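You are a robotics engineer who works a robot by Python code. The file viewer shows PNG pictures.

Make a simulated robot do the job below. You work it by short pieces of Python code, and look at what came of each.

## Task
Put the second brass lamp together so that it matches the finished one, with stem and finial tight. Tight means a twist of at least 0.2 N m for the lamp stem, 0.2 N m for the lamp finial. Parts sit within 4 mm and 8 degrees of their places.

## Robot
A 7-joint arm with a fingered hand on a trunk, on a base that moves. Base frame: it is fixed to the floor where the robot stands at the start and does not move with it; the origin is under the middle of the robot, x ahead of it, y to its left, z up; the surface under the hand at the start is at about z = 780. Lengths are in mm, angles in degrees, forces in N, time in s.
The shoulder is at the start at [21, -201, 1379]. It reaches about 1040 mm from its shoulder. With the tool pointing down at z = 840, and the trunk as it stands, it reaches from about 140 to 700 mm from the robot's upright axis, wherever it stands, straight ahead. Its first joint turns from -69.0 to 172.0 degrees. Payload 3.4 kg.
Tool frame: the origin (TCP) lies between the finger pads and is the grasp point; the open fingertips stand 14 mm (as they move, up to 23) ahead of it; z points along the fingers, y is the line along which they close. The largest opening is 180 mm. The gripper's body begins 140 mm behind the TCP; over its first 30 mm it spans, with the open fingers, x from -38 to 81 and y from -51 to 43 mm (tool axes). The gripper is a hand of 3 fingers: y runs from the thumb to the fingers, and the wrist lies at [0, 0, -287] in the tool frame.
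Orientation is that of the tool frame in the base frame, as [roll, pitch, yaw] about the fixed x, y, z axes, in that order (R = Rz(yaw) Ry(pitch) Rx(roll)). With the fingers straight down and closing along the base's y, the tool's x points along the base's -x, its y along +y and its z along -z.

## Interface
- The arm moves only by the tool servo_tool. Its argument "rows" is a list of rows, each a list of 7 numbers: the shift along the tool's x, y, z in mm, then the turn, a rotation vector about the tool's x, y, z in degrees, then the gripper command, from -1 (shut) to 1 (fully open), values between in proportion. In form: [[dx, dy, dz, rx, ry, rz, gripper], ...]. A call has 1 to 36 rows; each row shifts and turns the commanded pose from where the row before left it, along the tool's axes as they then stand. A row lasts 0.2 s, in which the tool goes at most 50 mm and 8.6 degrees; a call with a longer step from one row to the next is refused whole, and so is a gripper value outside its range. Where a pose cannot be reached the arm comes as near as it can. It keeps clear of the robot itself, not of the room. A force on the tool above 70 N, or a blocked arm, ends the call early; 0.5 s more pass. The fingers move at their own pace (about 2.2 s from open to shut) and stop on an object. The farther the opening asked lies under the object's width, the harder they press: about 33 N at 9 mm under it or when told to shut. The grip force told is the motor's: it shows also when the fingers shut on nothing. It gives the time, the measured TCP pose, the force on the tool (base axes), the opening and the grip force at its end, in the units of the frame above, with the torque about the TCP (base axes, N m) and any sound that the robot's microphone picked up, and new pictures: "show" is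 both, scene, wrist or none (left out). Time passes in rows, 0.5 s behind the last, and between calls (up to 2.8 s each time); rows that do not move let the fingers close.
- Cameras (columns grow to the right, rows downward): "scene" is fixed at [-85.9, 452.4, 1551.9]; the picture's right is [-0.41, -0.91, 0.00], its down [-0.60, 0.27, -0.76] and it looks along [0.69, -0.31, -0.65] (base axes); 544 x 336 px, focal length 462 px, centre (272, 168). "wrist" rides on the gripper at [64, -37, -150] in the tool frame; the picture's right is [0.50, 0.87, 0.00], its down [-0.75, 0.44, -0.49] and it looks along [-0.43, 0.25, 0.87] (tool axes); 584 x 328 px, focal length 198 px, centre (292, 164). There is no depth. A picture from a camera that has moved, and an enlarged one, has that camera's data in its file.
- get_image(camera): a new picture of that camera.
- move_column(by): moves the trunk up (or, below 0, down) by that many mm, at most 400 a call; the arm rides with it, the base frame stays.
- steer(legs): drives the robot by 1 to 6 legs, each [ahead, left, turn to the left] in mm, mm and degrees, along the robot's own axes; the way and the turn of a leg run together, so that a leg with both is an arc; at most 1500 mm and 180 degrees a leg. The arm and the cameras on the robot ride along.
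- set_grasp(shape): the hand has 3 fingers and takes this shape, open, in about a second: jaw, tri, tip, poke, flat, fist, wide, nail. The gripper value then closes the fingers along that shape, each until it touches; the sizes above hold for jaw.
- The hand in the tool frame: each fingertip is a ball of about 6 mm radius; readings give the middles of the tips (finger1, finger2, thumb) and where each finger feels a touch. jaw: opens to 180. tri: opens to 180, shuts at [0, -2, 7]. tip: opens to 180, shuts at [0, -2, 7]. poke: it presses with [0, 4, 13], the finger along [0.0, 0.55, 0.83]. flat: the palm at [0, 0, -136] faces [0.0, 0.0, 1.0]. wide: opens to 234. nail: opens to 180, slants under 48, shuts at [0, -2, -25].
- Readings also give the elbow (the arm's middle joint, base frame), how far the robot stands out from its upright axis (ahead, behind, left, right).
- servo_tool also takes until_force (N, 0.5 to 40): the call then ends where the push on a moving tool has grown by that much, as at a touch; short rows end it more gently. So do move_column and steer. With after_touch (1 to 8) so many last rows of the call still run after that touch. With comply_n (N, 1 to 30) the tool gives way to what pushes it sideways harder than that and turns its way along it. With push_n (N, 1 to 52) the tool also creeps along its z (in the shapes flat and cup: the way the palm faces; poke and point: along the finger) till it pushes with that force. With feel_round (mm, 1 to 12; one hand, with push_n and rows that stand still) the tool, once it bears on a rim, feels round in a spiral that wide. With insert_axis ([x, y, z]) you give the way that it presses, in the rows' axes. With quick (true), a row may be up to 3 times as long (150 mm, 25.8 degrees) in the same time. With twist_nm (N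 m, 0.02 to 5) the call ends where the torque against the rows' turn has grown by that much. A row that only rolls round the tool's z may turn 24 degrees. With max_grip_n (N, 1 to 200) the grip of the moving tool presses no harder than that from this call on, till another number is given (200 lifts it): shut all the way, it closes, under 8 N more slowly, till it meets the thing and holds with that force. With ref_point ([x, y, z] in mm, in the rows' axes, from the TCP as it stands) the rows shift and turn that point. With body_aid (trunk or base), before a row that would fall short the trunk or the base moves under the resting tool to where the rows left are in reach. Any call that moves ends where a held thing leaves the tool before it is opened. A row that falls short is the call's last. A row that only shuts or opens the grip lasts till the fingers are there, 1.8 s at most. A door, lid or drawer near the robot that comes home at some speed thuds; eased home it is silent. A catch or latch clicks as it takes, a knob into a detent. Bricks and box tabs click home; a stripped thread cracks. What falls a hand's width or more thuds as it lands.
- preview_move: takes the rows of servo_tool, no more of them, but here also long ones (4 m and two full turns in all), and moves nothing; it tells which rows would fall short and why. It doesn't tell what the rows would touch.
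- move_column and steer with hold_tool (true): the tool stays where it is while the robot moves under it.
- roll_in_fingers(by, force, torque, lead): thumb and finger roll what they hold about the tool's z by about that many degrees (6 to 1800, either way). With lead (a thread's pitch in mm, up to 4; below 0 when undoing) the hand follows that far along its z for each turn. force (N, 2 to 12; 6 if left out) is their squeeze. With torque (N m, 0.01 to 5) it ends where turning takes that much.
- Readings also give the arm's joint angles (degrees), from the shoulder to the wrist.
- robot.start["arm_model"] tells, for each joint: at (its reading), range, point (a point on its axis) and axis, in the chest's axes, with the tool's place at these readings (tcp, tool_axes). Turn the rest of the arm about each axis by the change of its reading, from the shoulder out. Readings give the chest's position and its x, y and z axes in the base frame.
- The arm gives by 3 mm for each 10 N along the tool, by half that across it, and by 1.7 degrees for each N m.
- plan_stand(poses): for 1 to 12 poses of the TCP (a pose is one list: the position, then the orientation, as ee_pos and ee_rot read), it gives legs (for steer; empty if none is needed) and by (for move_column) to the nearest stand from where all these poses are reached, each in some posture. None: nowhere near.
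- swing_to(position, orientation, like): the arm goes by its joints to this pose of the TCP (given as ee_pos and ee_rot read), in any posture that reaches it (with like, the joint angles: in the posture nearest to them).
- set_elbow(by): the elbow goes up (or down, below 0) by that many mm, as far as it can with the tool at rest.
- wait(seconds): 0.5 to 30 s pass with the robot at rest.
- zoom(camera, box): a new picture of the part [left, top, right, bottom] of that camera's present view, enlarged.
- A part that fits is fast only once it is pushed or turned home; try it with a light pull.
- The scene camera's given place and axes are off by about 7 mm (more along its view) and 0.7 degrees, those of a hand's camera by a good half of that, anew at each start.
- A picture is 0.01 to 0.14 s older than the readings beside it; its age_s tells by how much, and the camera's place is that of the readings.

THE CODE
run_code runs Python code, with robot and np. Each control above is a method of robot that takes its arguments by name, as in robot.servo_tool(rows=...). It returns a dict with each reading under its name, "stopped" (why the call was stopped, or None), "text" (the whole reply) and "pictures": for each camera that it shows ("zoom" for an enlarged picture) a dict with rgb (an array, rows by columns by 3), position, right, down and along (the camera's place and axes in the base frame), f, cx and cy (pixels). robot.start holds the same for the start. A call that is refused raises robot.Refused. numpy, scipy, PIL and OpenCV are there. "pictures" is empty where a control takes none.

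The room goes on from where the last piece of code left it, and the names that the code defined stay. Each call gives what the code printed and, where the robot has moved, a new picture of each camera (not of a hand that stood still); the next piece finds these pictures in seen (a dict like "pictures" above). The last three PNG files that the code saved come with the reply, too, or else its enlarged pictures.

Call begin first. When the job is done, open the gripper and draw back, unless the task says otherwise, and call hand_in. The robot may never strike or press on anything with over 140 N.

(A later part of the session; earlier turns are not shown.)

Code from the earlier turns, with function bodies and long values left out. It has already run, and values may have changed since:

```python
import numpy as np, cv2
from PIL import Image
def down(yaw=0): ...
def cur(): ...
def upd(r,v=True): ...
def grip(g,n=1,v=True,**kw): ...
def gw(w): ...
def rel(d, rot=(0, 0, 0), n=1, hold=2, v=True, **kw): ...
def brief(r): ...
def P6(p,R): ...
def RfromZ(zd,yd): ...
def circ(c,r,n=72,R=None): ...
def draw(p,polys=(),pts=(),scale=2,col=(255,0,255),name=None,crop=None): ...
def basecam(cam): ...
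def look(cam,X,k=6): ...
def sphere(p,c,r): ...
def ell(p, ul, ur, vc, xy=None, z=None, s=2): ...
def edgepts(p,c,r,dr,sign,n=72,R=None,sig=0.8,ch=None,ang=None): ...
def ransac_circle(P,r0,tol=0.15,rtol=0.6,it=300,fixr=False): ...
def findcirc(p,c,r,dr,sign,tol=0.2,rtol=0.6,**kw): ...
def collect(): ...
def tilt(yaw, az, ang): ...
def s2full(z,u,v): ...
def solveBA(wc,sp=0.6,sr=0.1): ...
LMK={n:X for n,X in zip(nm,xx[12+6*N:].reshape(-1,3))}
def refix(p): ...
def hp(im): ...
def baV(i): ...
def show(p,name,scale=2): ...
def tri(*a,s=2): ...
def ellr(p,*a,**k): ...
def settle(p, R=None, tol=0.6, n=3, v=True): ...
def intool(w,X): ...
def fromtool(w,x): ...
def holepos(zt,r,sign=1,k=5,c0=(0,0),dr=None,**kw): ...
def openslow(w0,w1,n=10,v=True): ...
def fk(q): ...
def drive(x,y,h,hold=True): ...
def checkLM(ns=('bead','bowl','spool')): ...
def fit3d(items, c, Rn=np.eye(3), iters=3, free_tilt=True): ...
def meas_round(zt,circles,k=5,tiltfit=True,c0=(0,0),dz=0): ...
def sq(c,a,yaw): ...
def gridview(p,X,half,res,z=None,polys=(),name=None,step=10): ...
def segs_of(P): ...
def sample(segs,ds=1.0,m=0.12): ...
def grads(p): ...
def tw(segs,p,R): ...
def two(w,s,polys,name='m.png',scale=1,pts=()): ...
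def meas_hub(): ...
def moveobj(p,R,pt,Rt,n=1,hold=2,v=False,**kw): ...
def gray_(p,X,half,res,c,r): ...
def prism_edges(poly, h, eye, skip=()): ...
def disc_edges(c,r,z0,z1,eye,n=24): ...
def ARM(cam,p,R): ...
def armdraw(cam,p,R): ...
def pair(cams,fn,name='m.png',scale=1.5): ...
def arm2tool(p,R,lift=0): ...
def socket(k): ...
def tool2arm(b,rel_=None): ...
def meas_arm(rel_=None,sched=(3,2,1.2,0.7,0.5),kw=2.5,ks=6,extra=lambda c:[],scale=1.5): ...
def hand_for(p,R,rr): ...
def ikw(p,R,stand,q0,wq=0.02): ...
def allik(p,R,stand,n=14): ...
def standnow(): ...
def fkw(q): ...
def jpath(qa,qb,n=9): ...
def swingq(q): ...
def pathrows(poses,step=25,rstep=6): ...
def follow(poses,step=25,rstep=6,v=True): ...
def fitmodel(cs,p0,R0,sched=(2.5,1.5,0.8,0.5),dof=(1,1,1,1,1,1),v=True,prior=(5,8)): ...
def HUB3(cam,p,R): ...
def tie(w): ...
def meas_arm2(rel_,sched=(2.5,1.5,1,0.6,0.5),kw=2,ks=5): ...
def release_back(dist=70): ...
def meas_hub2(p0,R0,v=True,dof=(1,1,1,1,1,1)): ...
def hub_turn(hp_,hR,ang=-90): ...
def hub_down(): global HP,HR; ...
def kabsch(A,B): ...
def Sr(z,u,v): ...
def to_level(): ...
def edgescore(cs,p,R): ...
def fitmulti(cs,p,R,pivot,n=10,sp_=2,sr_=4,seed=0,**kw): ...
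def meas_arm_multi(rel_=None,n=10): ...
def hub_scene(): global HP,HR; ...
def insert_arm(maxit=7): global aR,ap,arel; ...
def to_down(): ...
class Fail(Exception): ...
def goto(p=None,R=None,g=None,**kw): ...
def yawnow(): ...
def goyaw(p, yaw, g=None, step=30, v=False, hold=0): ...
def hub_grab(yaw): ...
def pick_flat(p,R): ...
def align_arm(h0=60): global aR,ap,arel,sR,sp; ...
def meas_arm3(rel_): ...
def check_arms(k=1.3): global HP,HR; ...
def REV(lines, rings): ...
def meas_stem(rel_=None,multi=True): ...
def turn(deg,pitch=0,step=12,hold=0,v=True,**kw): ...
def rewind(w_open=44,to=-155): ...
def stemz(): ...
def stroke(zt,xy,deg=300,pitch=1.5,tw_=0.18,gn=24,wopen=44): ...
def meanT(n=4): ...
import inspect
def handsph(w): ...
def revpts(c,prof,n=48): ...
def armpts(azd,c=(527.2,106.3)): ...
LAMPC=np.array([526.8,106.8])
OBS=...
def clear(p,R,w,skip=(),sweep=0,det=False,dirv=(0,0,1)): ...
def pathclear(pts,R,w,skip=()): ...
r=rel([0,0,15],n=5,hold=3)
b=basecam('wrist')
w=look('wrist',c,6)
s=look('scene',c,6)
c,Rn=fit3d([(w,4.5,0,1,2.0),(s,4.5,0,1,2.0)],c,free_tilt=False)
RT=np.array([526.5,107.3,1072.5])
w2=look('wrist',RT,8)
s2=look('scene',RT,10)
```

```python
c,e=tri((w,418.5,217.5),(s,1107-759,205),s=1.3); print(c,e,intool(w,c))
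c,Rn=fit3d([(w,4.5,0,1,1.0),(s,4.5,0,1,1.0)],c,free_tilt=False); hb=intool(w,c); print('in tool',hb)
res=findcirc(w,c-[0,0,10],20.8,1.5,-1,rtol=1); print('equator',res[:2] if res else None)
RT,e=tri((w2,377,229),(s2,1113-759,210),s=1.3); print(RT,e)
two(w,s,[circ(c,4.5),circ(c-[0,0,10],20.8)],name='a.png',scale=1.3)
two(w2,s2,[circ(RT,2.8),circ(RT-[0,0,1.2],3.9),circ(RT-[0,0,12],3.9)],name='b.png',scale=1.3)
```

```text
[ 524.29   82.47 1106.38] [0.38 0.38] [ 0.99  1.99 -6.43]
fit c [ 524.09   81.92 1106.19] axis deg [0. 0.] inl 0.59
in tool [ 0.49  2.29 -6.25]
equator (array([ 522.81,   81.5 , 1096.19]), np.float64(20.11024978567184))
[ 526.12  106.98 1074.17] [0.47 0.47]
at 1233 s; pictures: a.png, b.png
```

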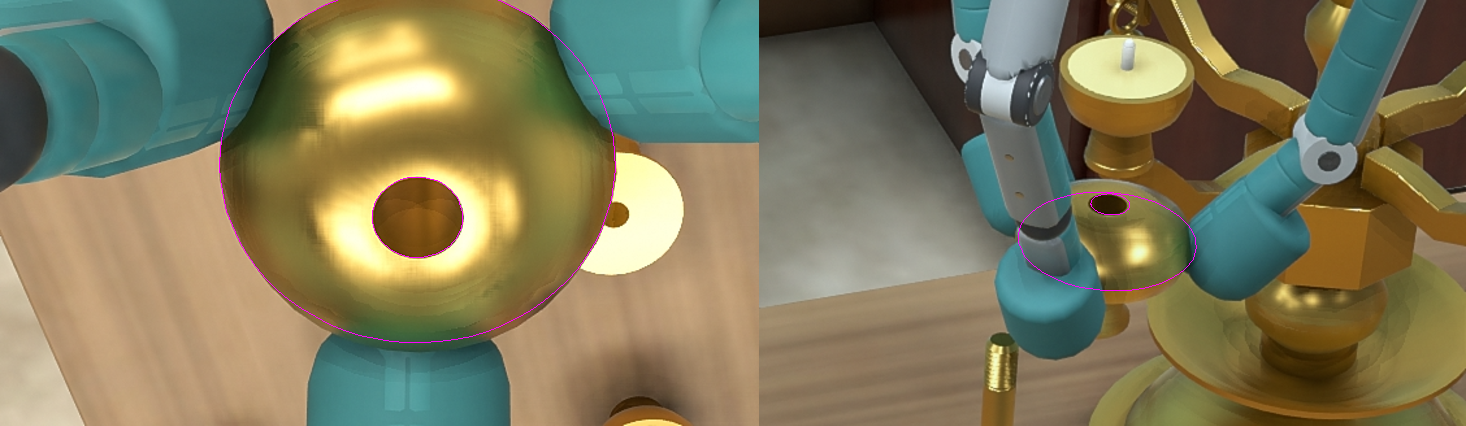

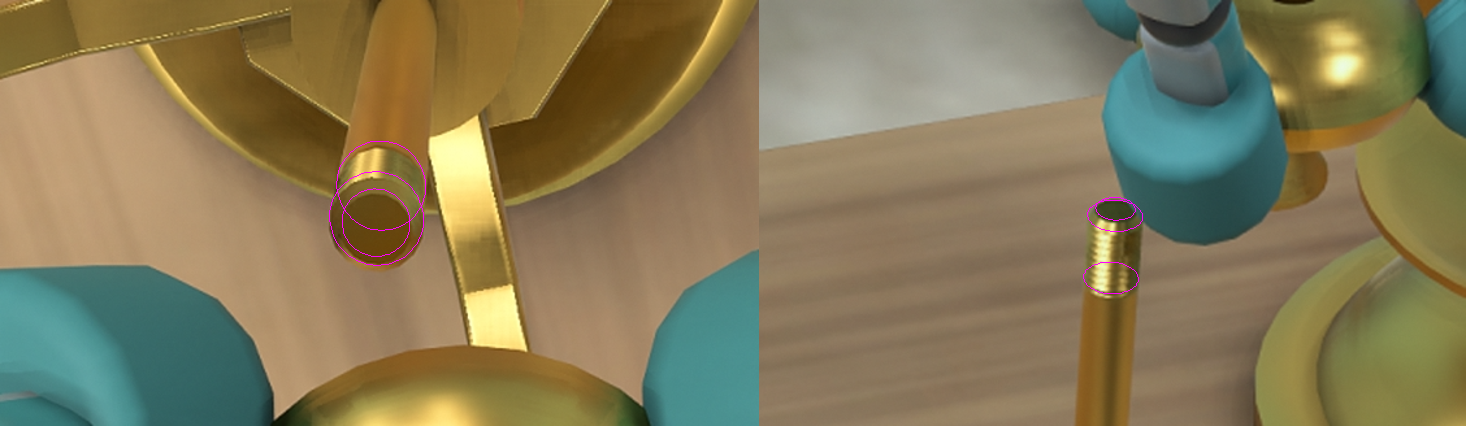

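```python
hb=np.array([0.7,2.15,-6.35]); Rq=down(218)
def tcp_for(X,h,R): return np.array(X,float)-R@h
T0=tcp_for([RT[0],RT[1],RT[2]+20+4],hb,Rq); print(T0)
goto(T0+[0,0,4],Rq,step=8,hold=1,v=False); settle(T0,Rq,tol=0.5)
r=rel([0,0,-14],n=14,hold=2,until_force=2)
b=basecam('wrist'); c=fromtool(b,hb); w=look('wrist',c,6); s=look('scene',c-[0,0,10],6)
two(w,s,[circ(c,4.5),circ(c-[0,0,10],20.8)],name='a.png',scale=1.3)
```

```text
[ 524.25  108.24 1091.82]
tcp [ 523.6   109.   1091.96] err [ 0.65 -0.76 -0.14]
t 1239.7 p [524.0, 108.8, 1077.3] e [-179.9, -0.1, 38.1] F [0.36, -0.52, -1.37] T [-0.01, 0.01, -0.01] w 35.6 g 11.6 | touch: [[17.1, 11.4, 4.4], [-15.9, 10.2, 4.8], [1.2, -18.0, 3.7]]
at 1240 s; pictures: scene, wrist, a.png
```

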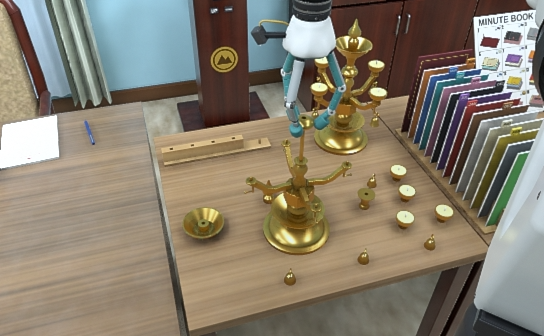

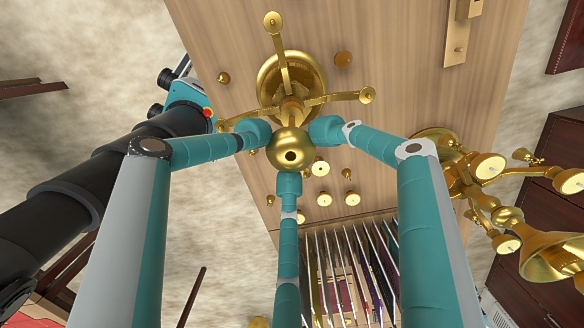

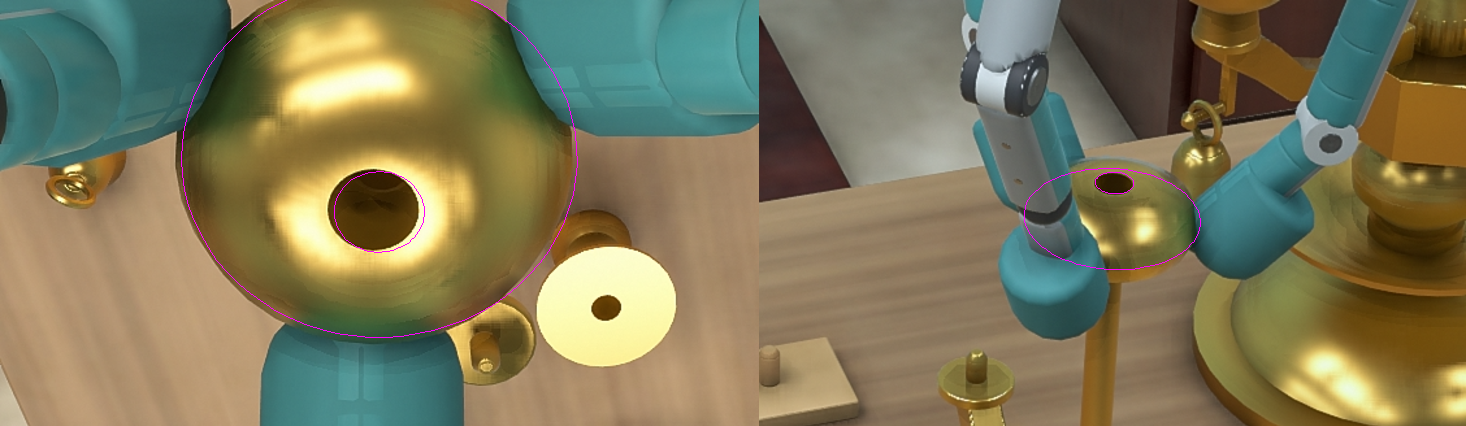

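```python
p=cur()[0]
r=goto([524.7,108.2,1003],Rq,step=5,until_force=3,hold=2)
if not r['stopped']: r=rel([0,0,-8],n=8,hold=3,until_force=2.5)
print(r['mean force'] if 'mean force' in r else '')
b=basecam('wrist'); print(b['tcp']); c=fromtool(b,hb); w=look('wrist',c,5); s=look('scene',c-[0,0,10],6)
two(w,s,[circ([526.4,107,1001.4],4.5),circ([526.4,107,991.4],20.8)],name='a.png',scale=1.3)
```

```text
t 1240.8 p [525.8, 108.5, 1074.5] e [-179.8, -0.1, 38.1] F [0.6, 0.5, -2.4] T [-0.01, -0.03, 0.0] w 35.4 g 12.2 | touch: [[16.7, 11.1, 4.8], [-14.4, 11.0, 5.7], [0.9, -17.2, 5.1]] stopped in row 3: the force on the tool changed by as much as was asked; the commanded pose now lies on the row's line, as far along as the tool got

[ 524.4   108.3  1075.01]
at 1241 s; pictures: scene, wrist, a.png
```

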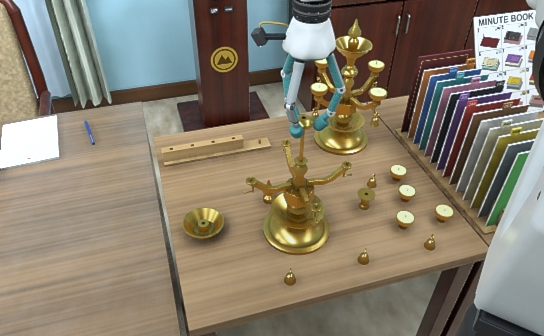

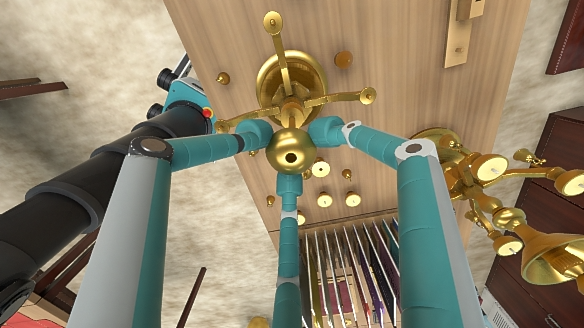

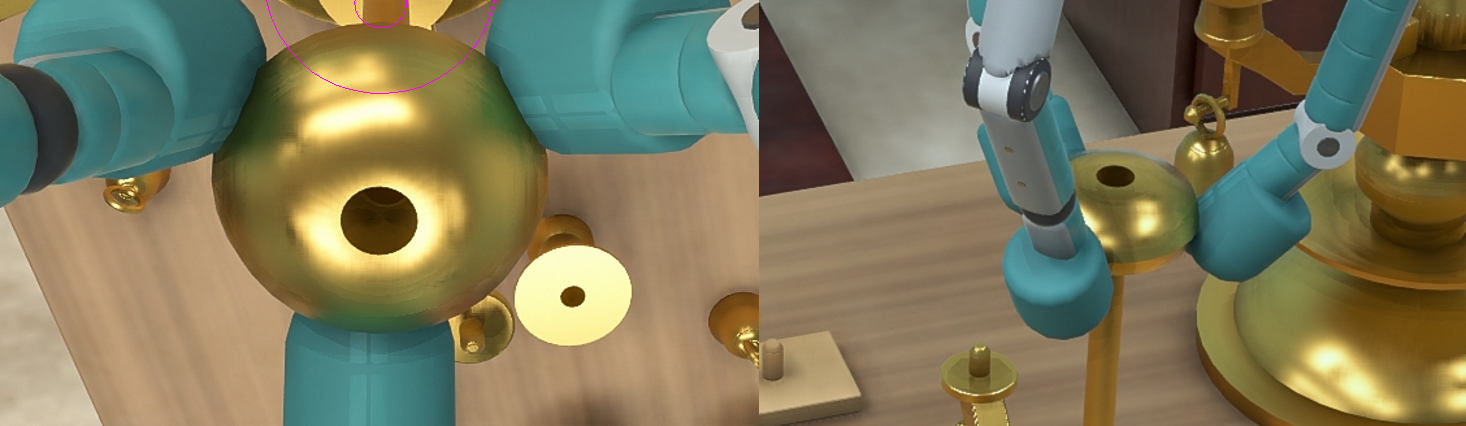

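```python
res=findcirc(w,c,4.5,2.5,1); print('hole',res[:2], intool(w,res[0]))
r=grip(gw(35.5),4,max_grip_n=5)
r=rel([0,0,-12],n=12,hold=3,until_force=3)
b=basecam('wrist'); print(b['tcp']); c=fromtool(b,hb); w=look('wrist',c,5); s=look('scene',c-[0,0,10],6)
two(w,s,[circ(c,4.5)],name='a.png',scale=1.3)
```

```text
hole (array([ 525.84,  105.99, 1081.35]), np.float64(4.6154379307351725)) [-0.28  2.68 -6.35]
t 1242.3 p [525.7, 108.3, 1074.7] e [-179.8, -0.1, 38.1] F [0.03, 0.06, -1.27] T [0.01, 0.02, -0.01] w 38.4 g 3.9 | touch: [[17.5, 11.4, 3.9], [-16.3, 9.4, 3.2], [2.0, -16.3, 3.7]]
t 1244.2 p [524.1, 108.3, 1068.9] e [-179.8, -0.1, 38.1] F [1.0, -0.7, 0.0] T [0.03, 0.04, 0.02] w 36.6 g 0.1 | stopped in row 7: the held thing left the tool; the commanded pose is now the measured one
[ 523.65  108.75 1069.26]
at 1244 s; pictures: scene, wrist, a.png
```

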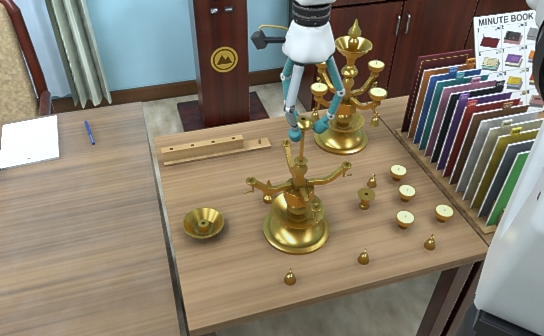

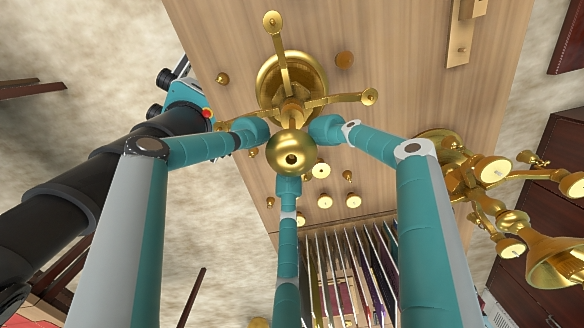

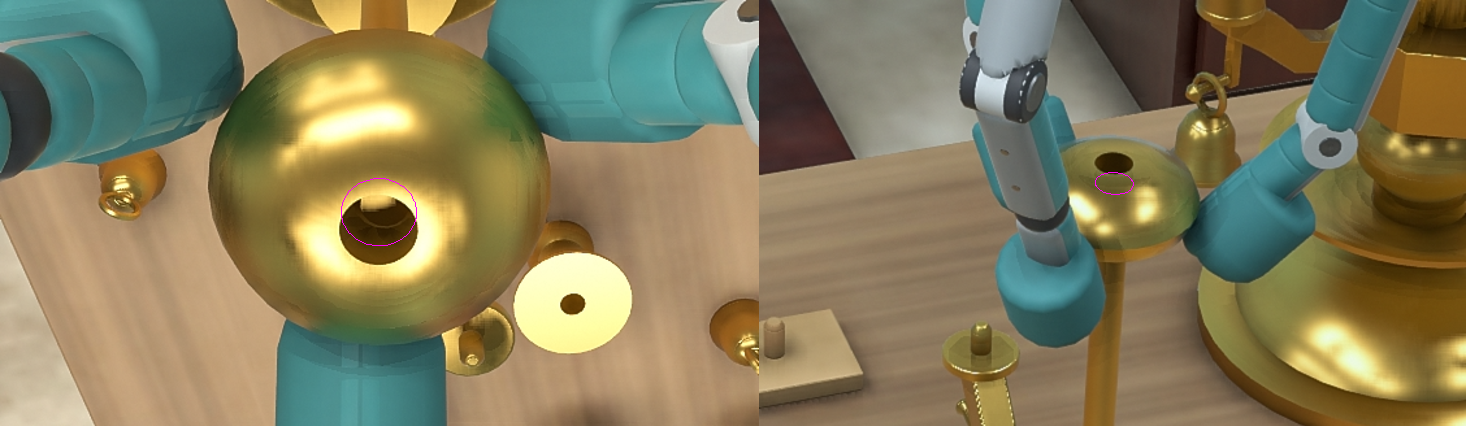

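```python
cb,e=tri((w,378.5,230.5),(s,1113.5-759,162.5),s=1.3); print(cb,e,intool(w,cb))
w3=look('wrist',cb,12); s3=look('scene',cb-[0,0,12],10)
two(w3,s3,[circ(cb,4.5),circ(RT,2.8),circ(cb-[0,0,10],20.8),circ(RT-[0,0,40],4),circ(RT-[0,0,13],4)],name='a.png',scale=1.3)
r=upd(robot.wait(seconds=1)); print(r['text'])
```

```text
[ 525.74  108.19 1081.68] [0.1 0.1] [  1.33   1.69 -12.43]
t 1245.2 p [524.2, 108.4, 1069.1] e [-179.8, -0.1, 38.1] F [-0.02, 0.12, -0.39] T [0.02, -0.02, -0.01] w 36.6 g 0.0 | 
time_s: 1245.2
ee_pos: [524.2, 108.4, 1069.1]
ee_rot: [-179.8, -0.1, 38.1]
contact_force: [-0.9, 0.2, -0.6]
mean force: [-0.02, 0.12, -0.39]
ft_torque: [0.02, -0.02, -0.01]
width: 36.6
grasp_force: 0.0
shape: jaw
fingertips: [[21.1, 12.1, 7.0], [-20.2, 12.4, 7.3], [0.5, -24.3, 7.3]]
joint angles: [77.2, 68.3, -78.3, 117.7, -94.5, 91.8, -43.8]
elbow: [513.7, -247.7, 1353.2]
trunk travel left (down, up): [-487.0, 55.0]
robot x, y, heading: [44.9, 92.0, 35.5]
stands out: [499.0, 287.0, 269.0, 630.0]
chest position: [52.4, 86.4, 1381.4]
chest axes: [[0.815, 0.5794, -0.0039], [-0.5794, 0.815, 0.0052], [0.0062, -0.002, 1.0]]
at 1245 s; pictures: scene, wrist, a.png
```

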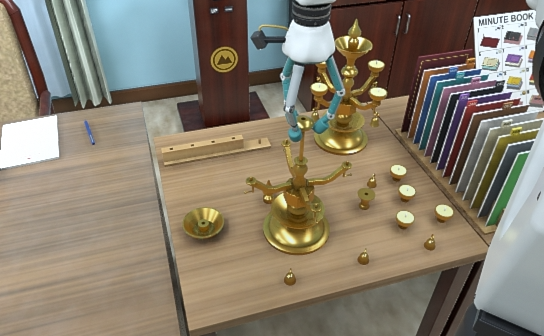

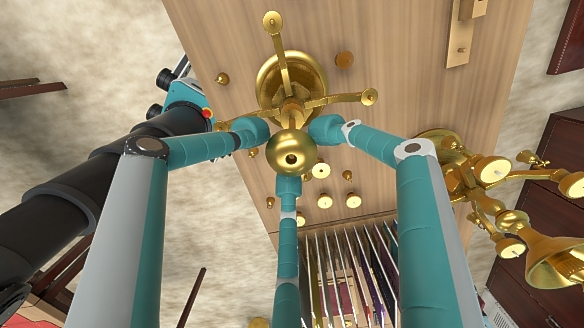

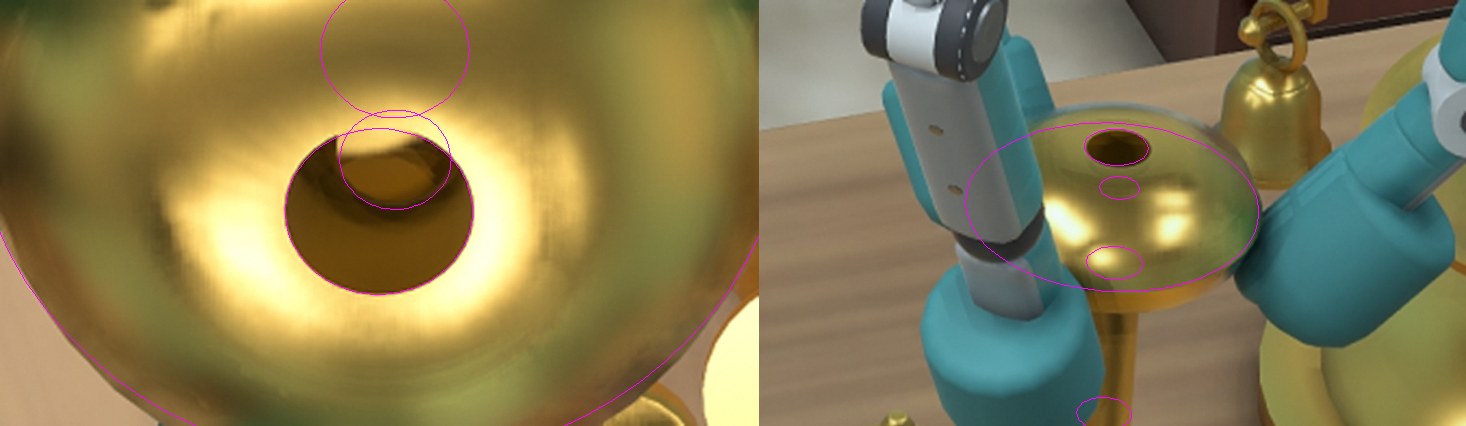

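```python
r=rel([0.3,-0.5,7],n=7,hold=3)
r=rel([0.5,-1.5,0],n=3,hold=3)
r=rel([0,0,-8],n=8,hold=4); print(r['text'].split('\n')[4])
b=basecam('wrist'); print(b['tcp']); c=fromtool(b,hb); w=look('wrist',c,5); s=look('scene',c-[0,0,10],6)
two(w,s,[circ(c,4.5)],name='a.png',scale=1.3)
```

```text
t 1247.3 p [524.4, 108.6, 1077.2] e [-179.8, -0.1, 38.1] F [1.47, 0.24, -0.72] T [-0.04, -0.01, 0.03] w 36.1 g 0.1 | touch: [[17.7, 11.3, 7.8], [-15.2, 11.8, 8.5], -]
t 1249.0 p [525.4, 105.0, 1076.5] e [-179.8, -0.1, 38.1] F [0.38, 0.21, -0.2] T [0.02, -0.01, -0.03] w 35.4 g 0.2 | 
t 1251.4 p [524.7, 106.1, 1067.8] e [-179.8, -0.1, 38.1] F [0.14, -0.21, -0.14] T [-0.01, 0.02, 0.01] w 35.5 g 0.0 | 
mean force: [0.14, -0.21, -0.14]
[ 524.25  106.2  1067.96]
at 1251 s; pictures: scene, wrist, a.png
```

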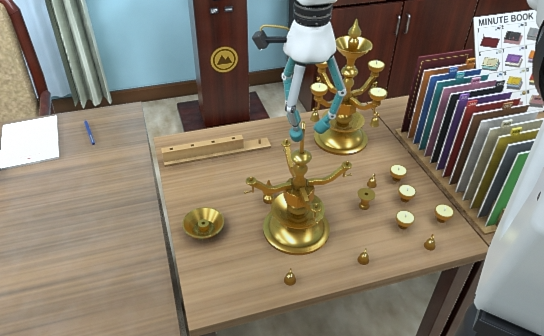

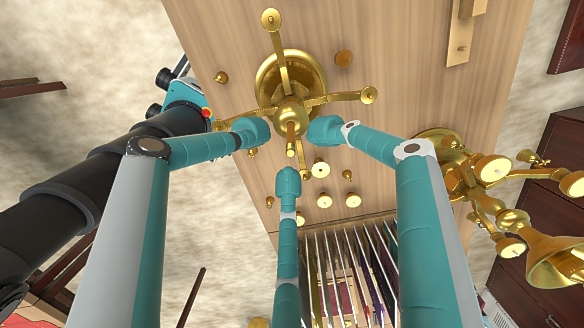

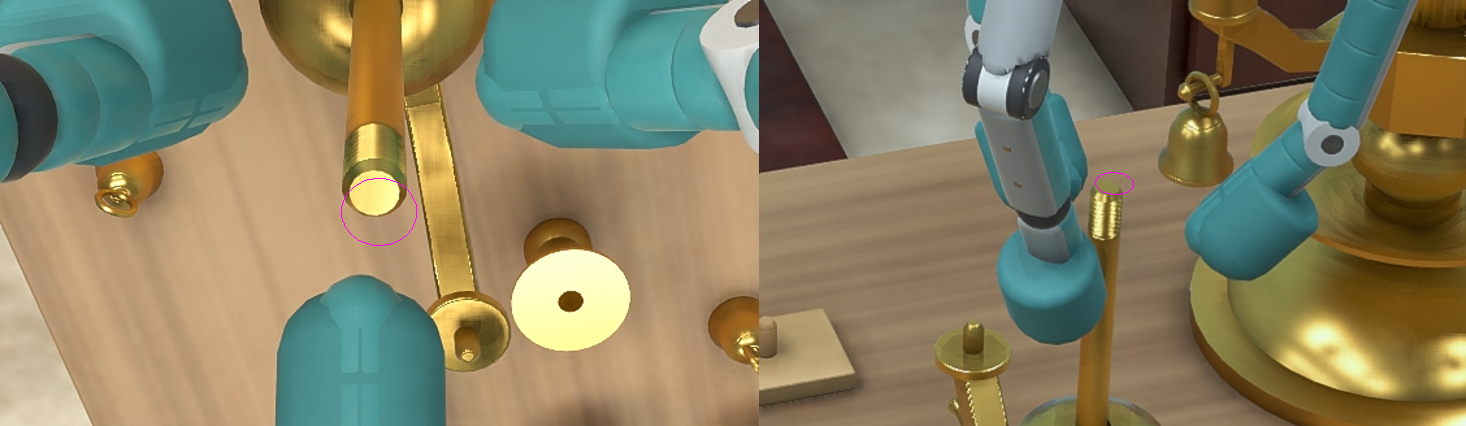

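```python
goto([524.5,106.5,1115],Rq,step=15,hold=2)
s=look('scene',[526.4,107,1000],5); s2=look('scene',[777.3,-157.4,1000],5)
a=draw(s,[circ([526.6,106.8,1001.4],4.5),circ([526.6,106.8,991.4],20.8)],scale=1.3); b_=draw(s2,[circ([777.3,-157.4,1001.4],4.5),circ([777.3,-157.4,991.4],20.8)],scale=1.3)
Image.fromarray(np.hstack([a,b_])).save('a.png')
check_arms()
```

```text
t 1252.8 p [525.8, 107.9, 1115.2] e [-179.8, -0.1, 38.1] F [0.25, -0.53, 0.17] T [-0.01, 0.03, 0.02] w 35.5 g 0.1 | 
fit p [527.26 106.33 911.3 ] euler [ 0.    0.   -9.67] n [462] inl 0.7
  wrist tie [ 0.16 -1.25 -0.14]
0 [ 0.31 -0.07  0.5 ] [-0.08  1.    0.13] knob [639.34  87.38 919.61] pin [627.    89.51 958.63]
1 [ 0.4  -0.07  0.15] [0.29 0.54 0.13] knob [546.27 218.42 919.99] pin [544.34 205.73 958.91]
2 [-0.18 -0.06  0.08] [0.31 1.04 0.25] knob [415.64 125.06 919.13] pin [428.   123.23 958.16]
3 [ 0.13 -0.43  0.4 ] [-0.47  0.09 -0.93] knob [506.43  -5.09 920.96] pin [509.16   7.77 959.78]
at 1253 s; pictures: scene, wrist, a.png, m.png
```

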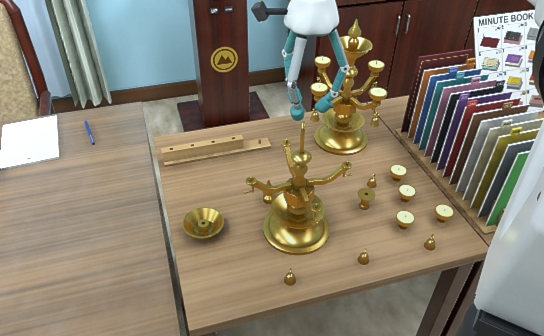

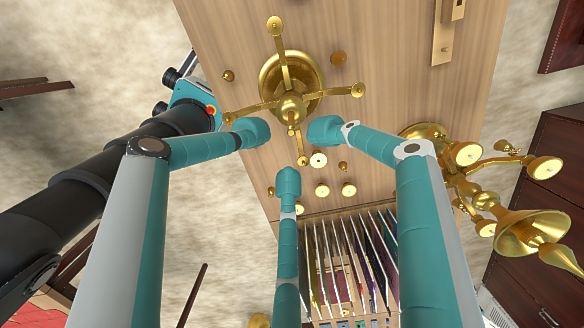

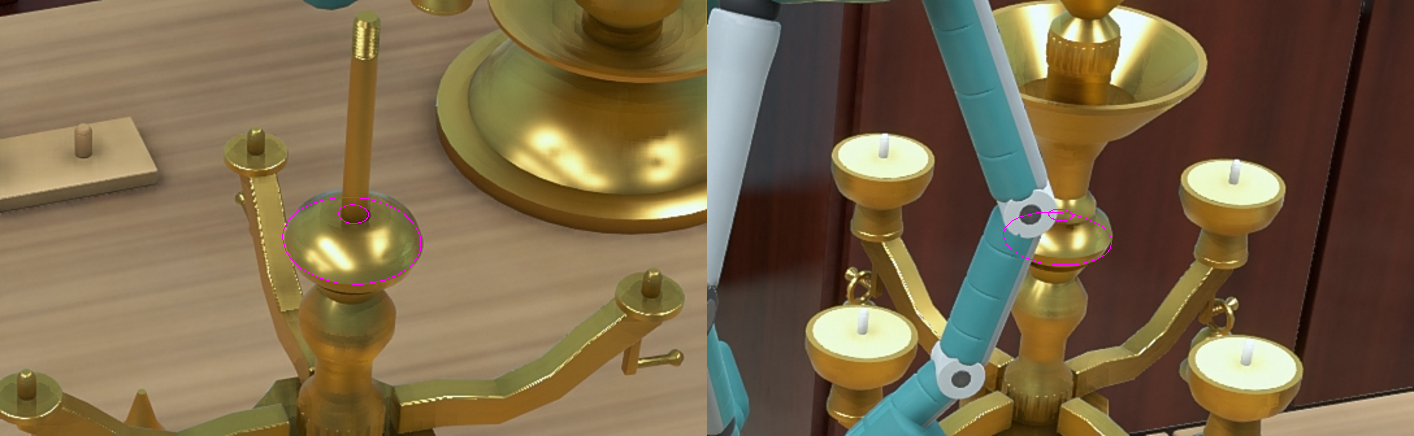

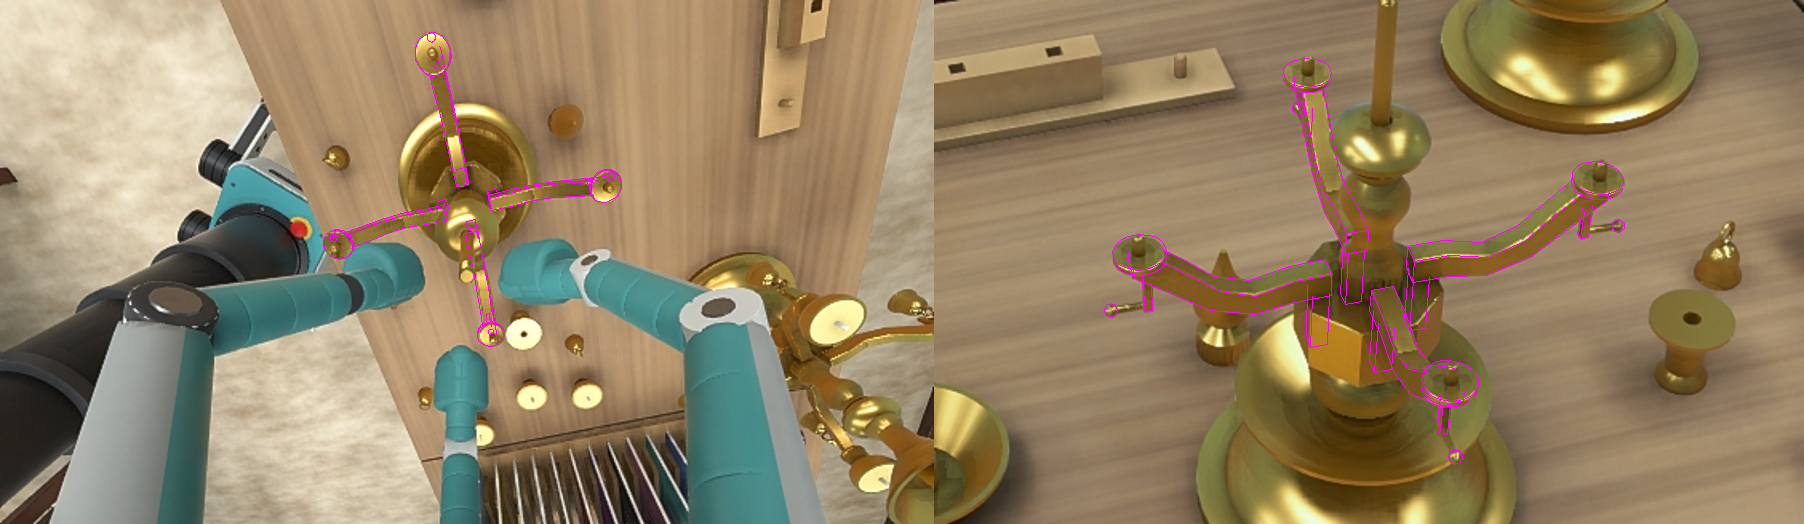

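```python
del OBS['bead']; OBS['top']=revpts(LAMPC,[(10,981),(21,991),(8,1001)])
for y in range(0,360,15):
    c=clear(np.array([527.1,-73.9,803.]),down(y),50,skip=('spool',),sweep=200,det=True)
    if min([v[0] for v in c.values()]+[99])>5: print(y,c)
s=look('scene',LMK['spool']-[0,0,20],10)
draw(s,[circ(LMK['spool']+[0,0,dz],r) for r,dz in [(20.2,0),(4.5,0),(9.1,-25),(12.6,-37)]],scale=2,name='a.png')
```

```text
0 {'arm3': (24.6, 3, 0)}
15 {'arm3': (24.6, 3, 0)}
30 {'arm3': (24.6, 3, 0), 'bell3': (15.3, 2, 0)}
45 {'arm3': (18.4, 1, 72), 'cupA': (22.6, 0, 0), 'bell3': (9.8, 2, 0)}
90 {'arm3': (5.5, 1, 48)}
105 {'arm3': (22.7, 1, 40), 'cupB': (23.9, 0, 0)}
120 {'arm3': (24.6, 3, 0)}
135 {'arm3': (24.6, 3, 0)}
150 {'arm3': (24.6, 3, 0), 'bell3': (15.3, 0, 0)}
165 {'arm3': (18.4, 2, 72), 'cupA': (22.6, 1, 0), 'bell3': (9.8, 0, 0)}
210 {'arm3': (5.5, 2, 48)}
225 {'arm3': (7.4, 4, 0), 'cupB': (23.9, 1, 0)}
285 {'arm3': (15.4, 4, 0), 'cupA': (22.6, 2, 0), 'bell3': (9.8, 1, 0)}
330 {'arm3': (5.5, 0, 48)}
345 {'arm3': (22.7, 0, 40), 'cupB': (23.9, 2, 0)}
at 1253 s; pictures: a.png
```

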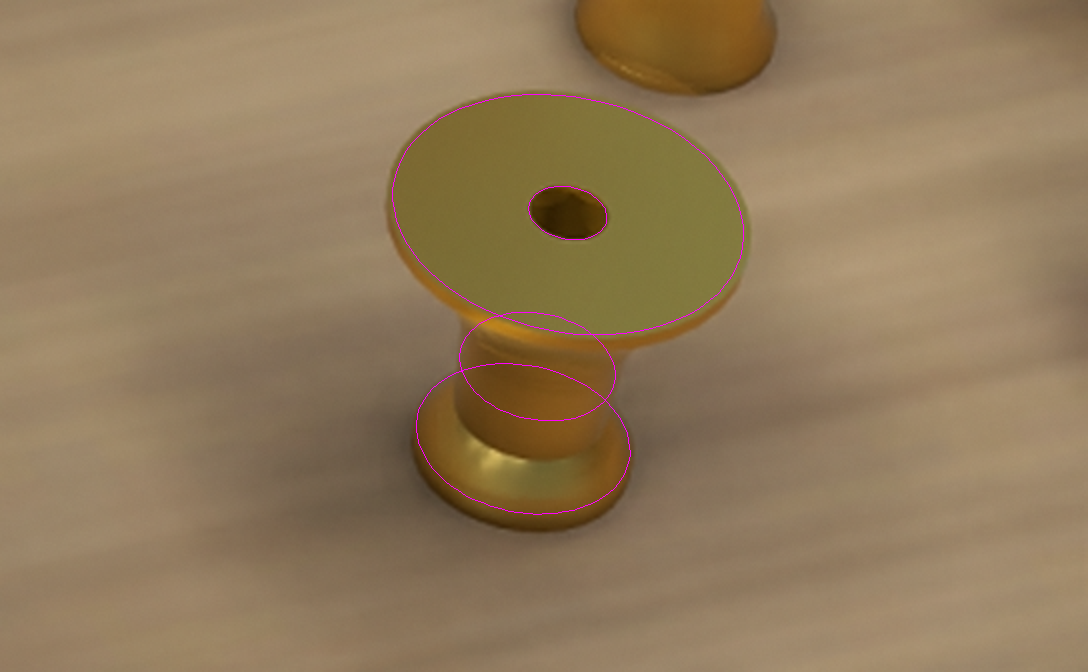

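```python
SP=LMK['spool'].copy()
goyaw([520,-70,1110],128,gw(52),step=25)
goto([SP[0],SP[1],850],down(128),step=20,hold=2)
b=basecam('wrist'); w=look('wrist',SP,4); res=findcirc(w,SP,4.5,2.5,1); print(res[:2], b['tcp']); SPw=res[0]
draw(w,[circ(SPw,4.5),circ(SPw,20.6)],scale=1.5,name='a.png')
```

```text
t 1260.4 p [526.6, -72.6, 849.9] e [179.8, 0.0, -52.2] F [0.1, -0.31, -0.73] T [0.01, 0.02, -0.03] w 52.7 g 0.1 | 
(array([527.35, -73.68, 820.49]), np.float64(4.529754527372906)) [525.88 -72.29 849.84]
at 1260 s; pictures: scene, wrist, a.png
```

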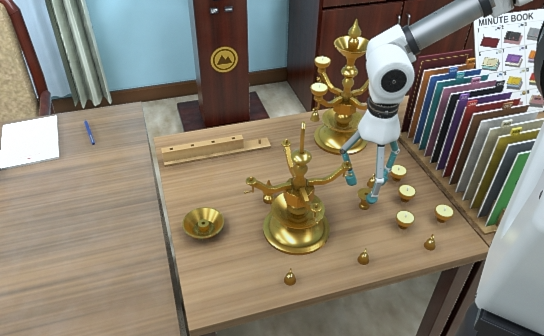

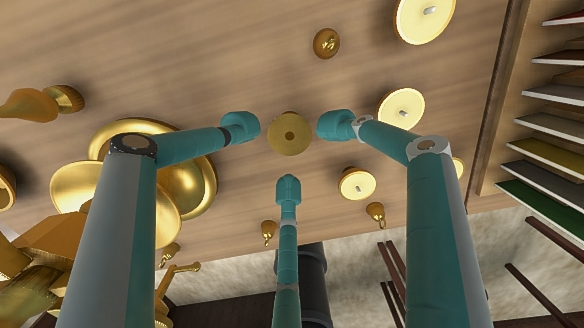

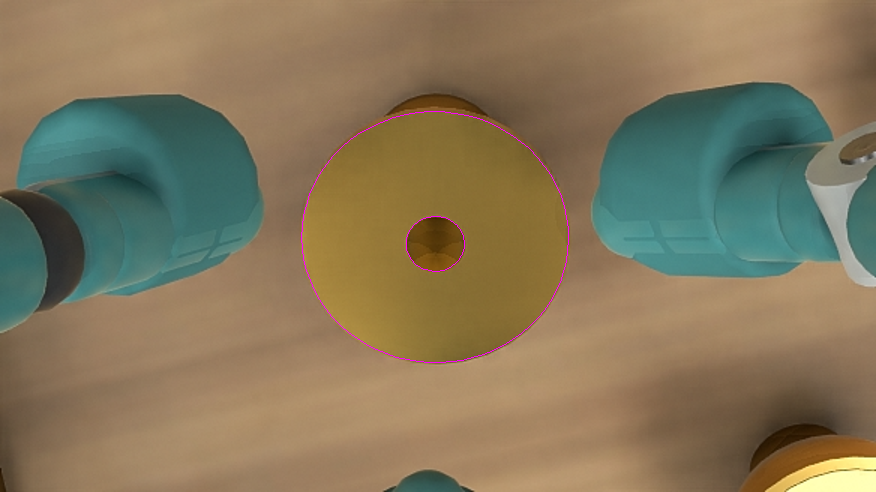

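```python
settle([SPw[0],SPw[1],840],down(128),tol=0.7)
r=goto([SPw[0],SPw[1],804],down(128),step=5,until_force=2.5,hold=2)
settle([SPw[0],SPw[1],804],down(128),tol=0.7)
openslow(50,26,6,v=False)
r=grip(-1,5,max_grip_n=16); print(r['fingertips'])
r=rel([0,0,30],n=6,hold=3); print(r['fingertips'])
c,Rn,w,s=meas_round(-16.5,[(4.5,0,1,2),(20.5,0,-1,2)],k=4); print(intool(w,c))
```

```text
tcp [527.29 -71.97 839.77] err [ 0.06 -1.71  0.23]
t 1265.0 p [527.7, -73.8, 803.0] e [179.9, -0.1, -51.7] F [-0.36, 0.48, -0.6] T [0.01, -0.01, 0.0] w 52.7 g 0.0 | 
tcp [527.29 -73.71 803.6 ] err [0.06 0.03 0.4 ]
t 1269.8 p [528.2, -73.5, 802.9] e [179.9, -0.1, -51.7] F [0.08, 0.18, 0.06] T [-0.03, -0.01, -0.03] w 27.7 g 15.8 | touch: [[10.9, 6.0, 4.6], [-9.8, 5.2, 3.7], [0.0, -14.2, 4.1]]
[[13.4, 7.6, 6.3], [-13.3, 8.1, 5.5], [-0.7, -16.7, 5.0]]
t 1271.8 p [528.1, -74.9, 833.9] e [179.9, -0.1, -51.7] F [0.02, 0.44, -1.2] T [-0.03, 0.01, 0.02] w 26.9 g 16.0 | touch: [[10.5, 5.2, 3.8], [-10.3, 4.8, 3.9], [0.7, -14.3, 4.3]]
[[13.2, 6.3, 6.2], [-12.2, 7.1, 5.6], [0.0, -17.9, 6.2]]
fit c [529.18 -74.51 852.22] axis deg [ 2.99 -1.8 ] inl 0.51
[  0.83  -1.87 -17.47]
at 1272 s; pictures: scene, wrist, m.png
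```

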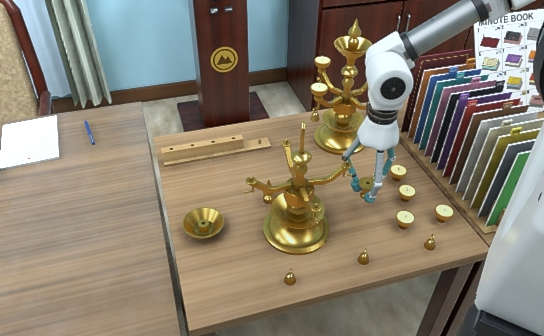

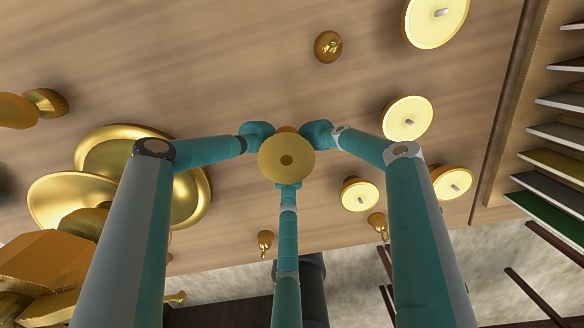

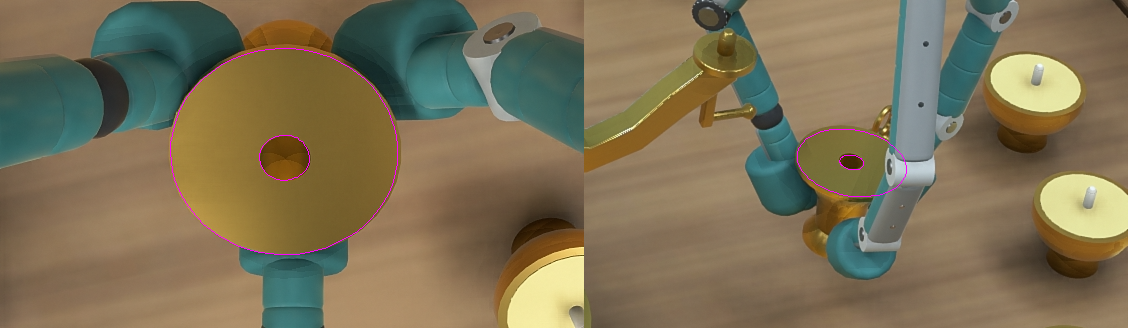

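```python
goto([527,-76,1125],down(128),step=25,v=False)
goyaw([523,80,1125],195,step=25,hold=3,v=True)
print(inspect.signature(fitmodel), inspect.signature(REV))
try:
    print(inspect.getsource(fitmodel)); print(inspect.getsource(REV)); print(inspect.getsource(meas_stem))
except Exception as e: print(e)
b=basecam('wrist'); c=fromtool(b,[0.8,-1.9,-17.5]); w=look('wrist',c-[0,0,10],4); s=look('scene',c-[0,0,25],6)
P=[circ(c+[0,0,dz],r) for r,dz in [(20.7,0),(4.5,0),(9.1,-25),(12.7,-37.5)]]
draw(w,P,scale=2,name='a.png'); draw(s,P,scale=2,name='b.png')
```

```text
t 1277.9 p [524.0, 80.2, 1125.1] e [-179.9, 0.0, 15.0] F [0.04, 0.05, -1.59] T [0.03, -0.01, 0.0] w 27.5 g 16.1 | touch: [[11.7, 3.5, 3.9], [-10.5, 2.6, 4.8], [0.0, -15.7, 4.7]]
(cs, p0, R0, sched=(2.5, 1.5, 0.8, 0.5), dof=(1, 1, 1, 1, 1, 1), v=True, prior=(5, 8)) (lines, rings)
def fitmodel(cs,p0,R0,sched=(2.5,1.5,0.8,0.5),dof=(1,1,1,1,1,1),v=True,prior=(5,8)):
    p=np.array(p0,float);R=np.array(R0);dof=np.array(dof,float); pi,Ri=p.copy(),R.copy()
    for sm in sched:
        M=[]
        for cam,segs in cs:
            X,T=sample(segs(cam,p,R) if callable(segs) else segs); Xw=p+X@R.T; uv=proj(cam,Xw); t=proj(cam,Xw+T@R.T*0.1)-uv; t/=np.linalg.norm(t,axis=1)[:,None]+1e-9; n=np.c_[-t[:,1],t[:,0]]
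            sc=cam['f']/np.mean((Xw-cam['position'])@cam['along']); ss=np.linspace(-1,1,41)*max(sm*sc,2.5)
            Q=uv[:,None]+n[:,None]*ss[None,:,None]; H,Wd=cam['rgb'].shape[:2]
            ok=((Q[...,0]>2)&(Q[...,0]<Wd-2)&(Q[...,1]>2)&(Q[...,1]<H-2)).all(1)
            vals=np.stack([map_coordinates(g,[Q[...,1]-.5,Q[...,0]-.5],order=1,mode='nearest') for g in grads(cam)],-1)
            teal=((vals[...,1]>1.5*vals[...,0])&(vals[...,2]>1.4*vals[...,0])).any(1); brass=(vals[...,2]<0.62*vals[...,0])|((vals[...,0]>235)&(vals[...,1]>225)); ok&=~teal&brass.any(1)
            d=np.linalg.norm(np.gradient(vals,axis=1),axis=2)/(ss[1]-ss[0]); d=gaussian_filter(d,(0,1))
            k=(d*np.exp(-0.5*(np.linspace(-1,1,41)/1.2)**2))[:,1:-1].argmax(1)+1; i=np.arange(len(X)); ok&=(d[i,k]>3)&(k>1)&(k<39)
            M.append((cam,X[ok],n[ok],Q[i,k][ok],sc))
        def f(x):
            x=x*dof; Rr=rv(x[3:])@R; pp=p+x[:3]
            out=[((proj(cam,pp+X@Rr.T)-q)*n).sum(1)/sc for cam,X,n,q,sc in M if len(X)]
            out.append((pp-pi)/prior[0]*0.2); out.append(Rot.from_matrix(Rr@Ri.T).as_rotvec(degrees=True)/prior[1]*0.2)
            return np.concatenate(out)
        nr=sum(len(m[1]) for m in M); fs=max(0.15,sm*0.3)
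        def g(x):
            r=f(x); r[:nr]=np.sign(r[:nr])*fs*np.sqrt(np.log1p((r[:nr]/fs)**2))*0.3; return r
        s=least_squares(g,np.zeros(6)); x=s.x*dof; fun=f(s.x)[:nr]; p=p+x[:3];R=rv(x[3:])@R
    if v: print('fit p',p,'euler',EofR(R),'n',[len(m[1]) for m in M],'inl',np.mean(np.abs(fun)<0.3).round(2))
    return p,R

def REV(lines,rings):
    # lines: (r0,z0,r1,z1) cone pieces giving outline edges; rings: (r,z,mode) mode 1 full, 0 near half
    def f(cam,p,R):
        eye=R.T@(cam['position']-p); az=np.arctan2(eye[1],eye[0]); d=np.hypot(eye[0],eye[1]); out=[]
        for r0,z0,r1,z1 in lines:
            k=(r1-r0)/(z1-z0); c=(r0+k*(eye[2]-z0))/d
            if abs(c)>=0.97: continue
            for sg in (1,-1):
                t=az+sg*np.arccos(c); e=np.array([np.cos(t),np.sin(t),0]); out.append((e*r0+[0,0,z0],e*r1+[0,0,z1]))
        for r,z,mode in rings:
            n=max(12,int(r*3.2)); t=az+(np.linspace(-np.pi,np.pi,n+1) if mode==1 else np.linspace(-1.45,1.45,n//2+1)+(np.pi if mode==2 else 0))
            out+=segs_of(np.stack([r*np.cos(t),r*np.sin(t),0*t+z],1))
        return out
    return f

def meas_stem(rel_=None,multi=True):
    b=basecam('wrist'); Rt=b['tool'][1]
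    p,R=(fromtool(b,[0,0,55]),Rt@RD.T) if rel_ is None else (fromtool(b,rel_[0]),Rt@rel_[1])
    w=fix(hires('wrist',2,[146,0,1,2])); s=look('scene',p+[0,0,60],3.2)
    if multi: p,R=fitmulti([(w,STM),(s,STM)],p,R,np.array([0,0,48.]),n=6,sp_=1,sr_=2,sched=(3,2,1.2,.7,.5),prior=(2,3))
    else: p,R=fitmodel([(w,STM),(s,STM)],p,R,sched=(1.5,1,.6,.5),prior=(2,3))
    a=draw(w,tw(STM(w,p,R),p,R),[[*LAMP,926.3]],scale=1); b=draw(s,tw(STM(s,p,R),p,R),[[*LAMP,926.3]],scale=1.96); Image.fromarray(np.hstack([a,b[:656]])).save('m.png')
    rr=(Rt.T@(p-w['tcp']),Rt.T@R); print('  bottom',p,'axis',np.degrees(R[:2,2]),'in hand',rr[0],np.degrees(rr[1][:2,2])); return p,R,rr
at 1278 s; pictures: scene, wrist, a.png, b.png
```

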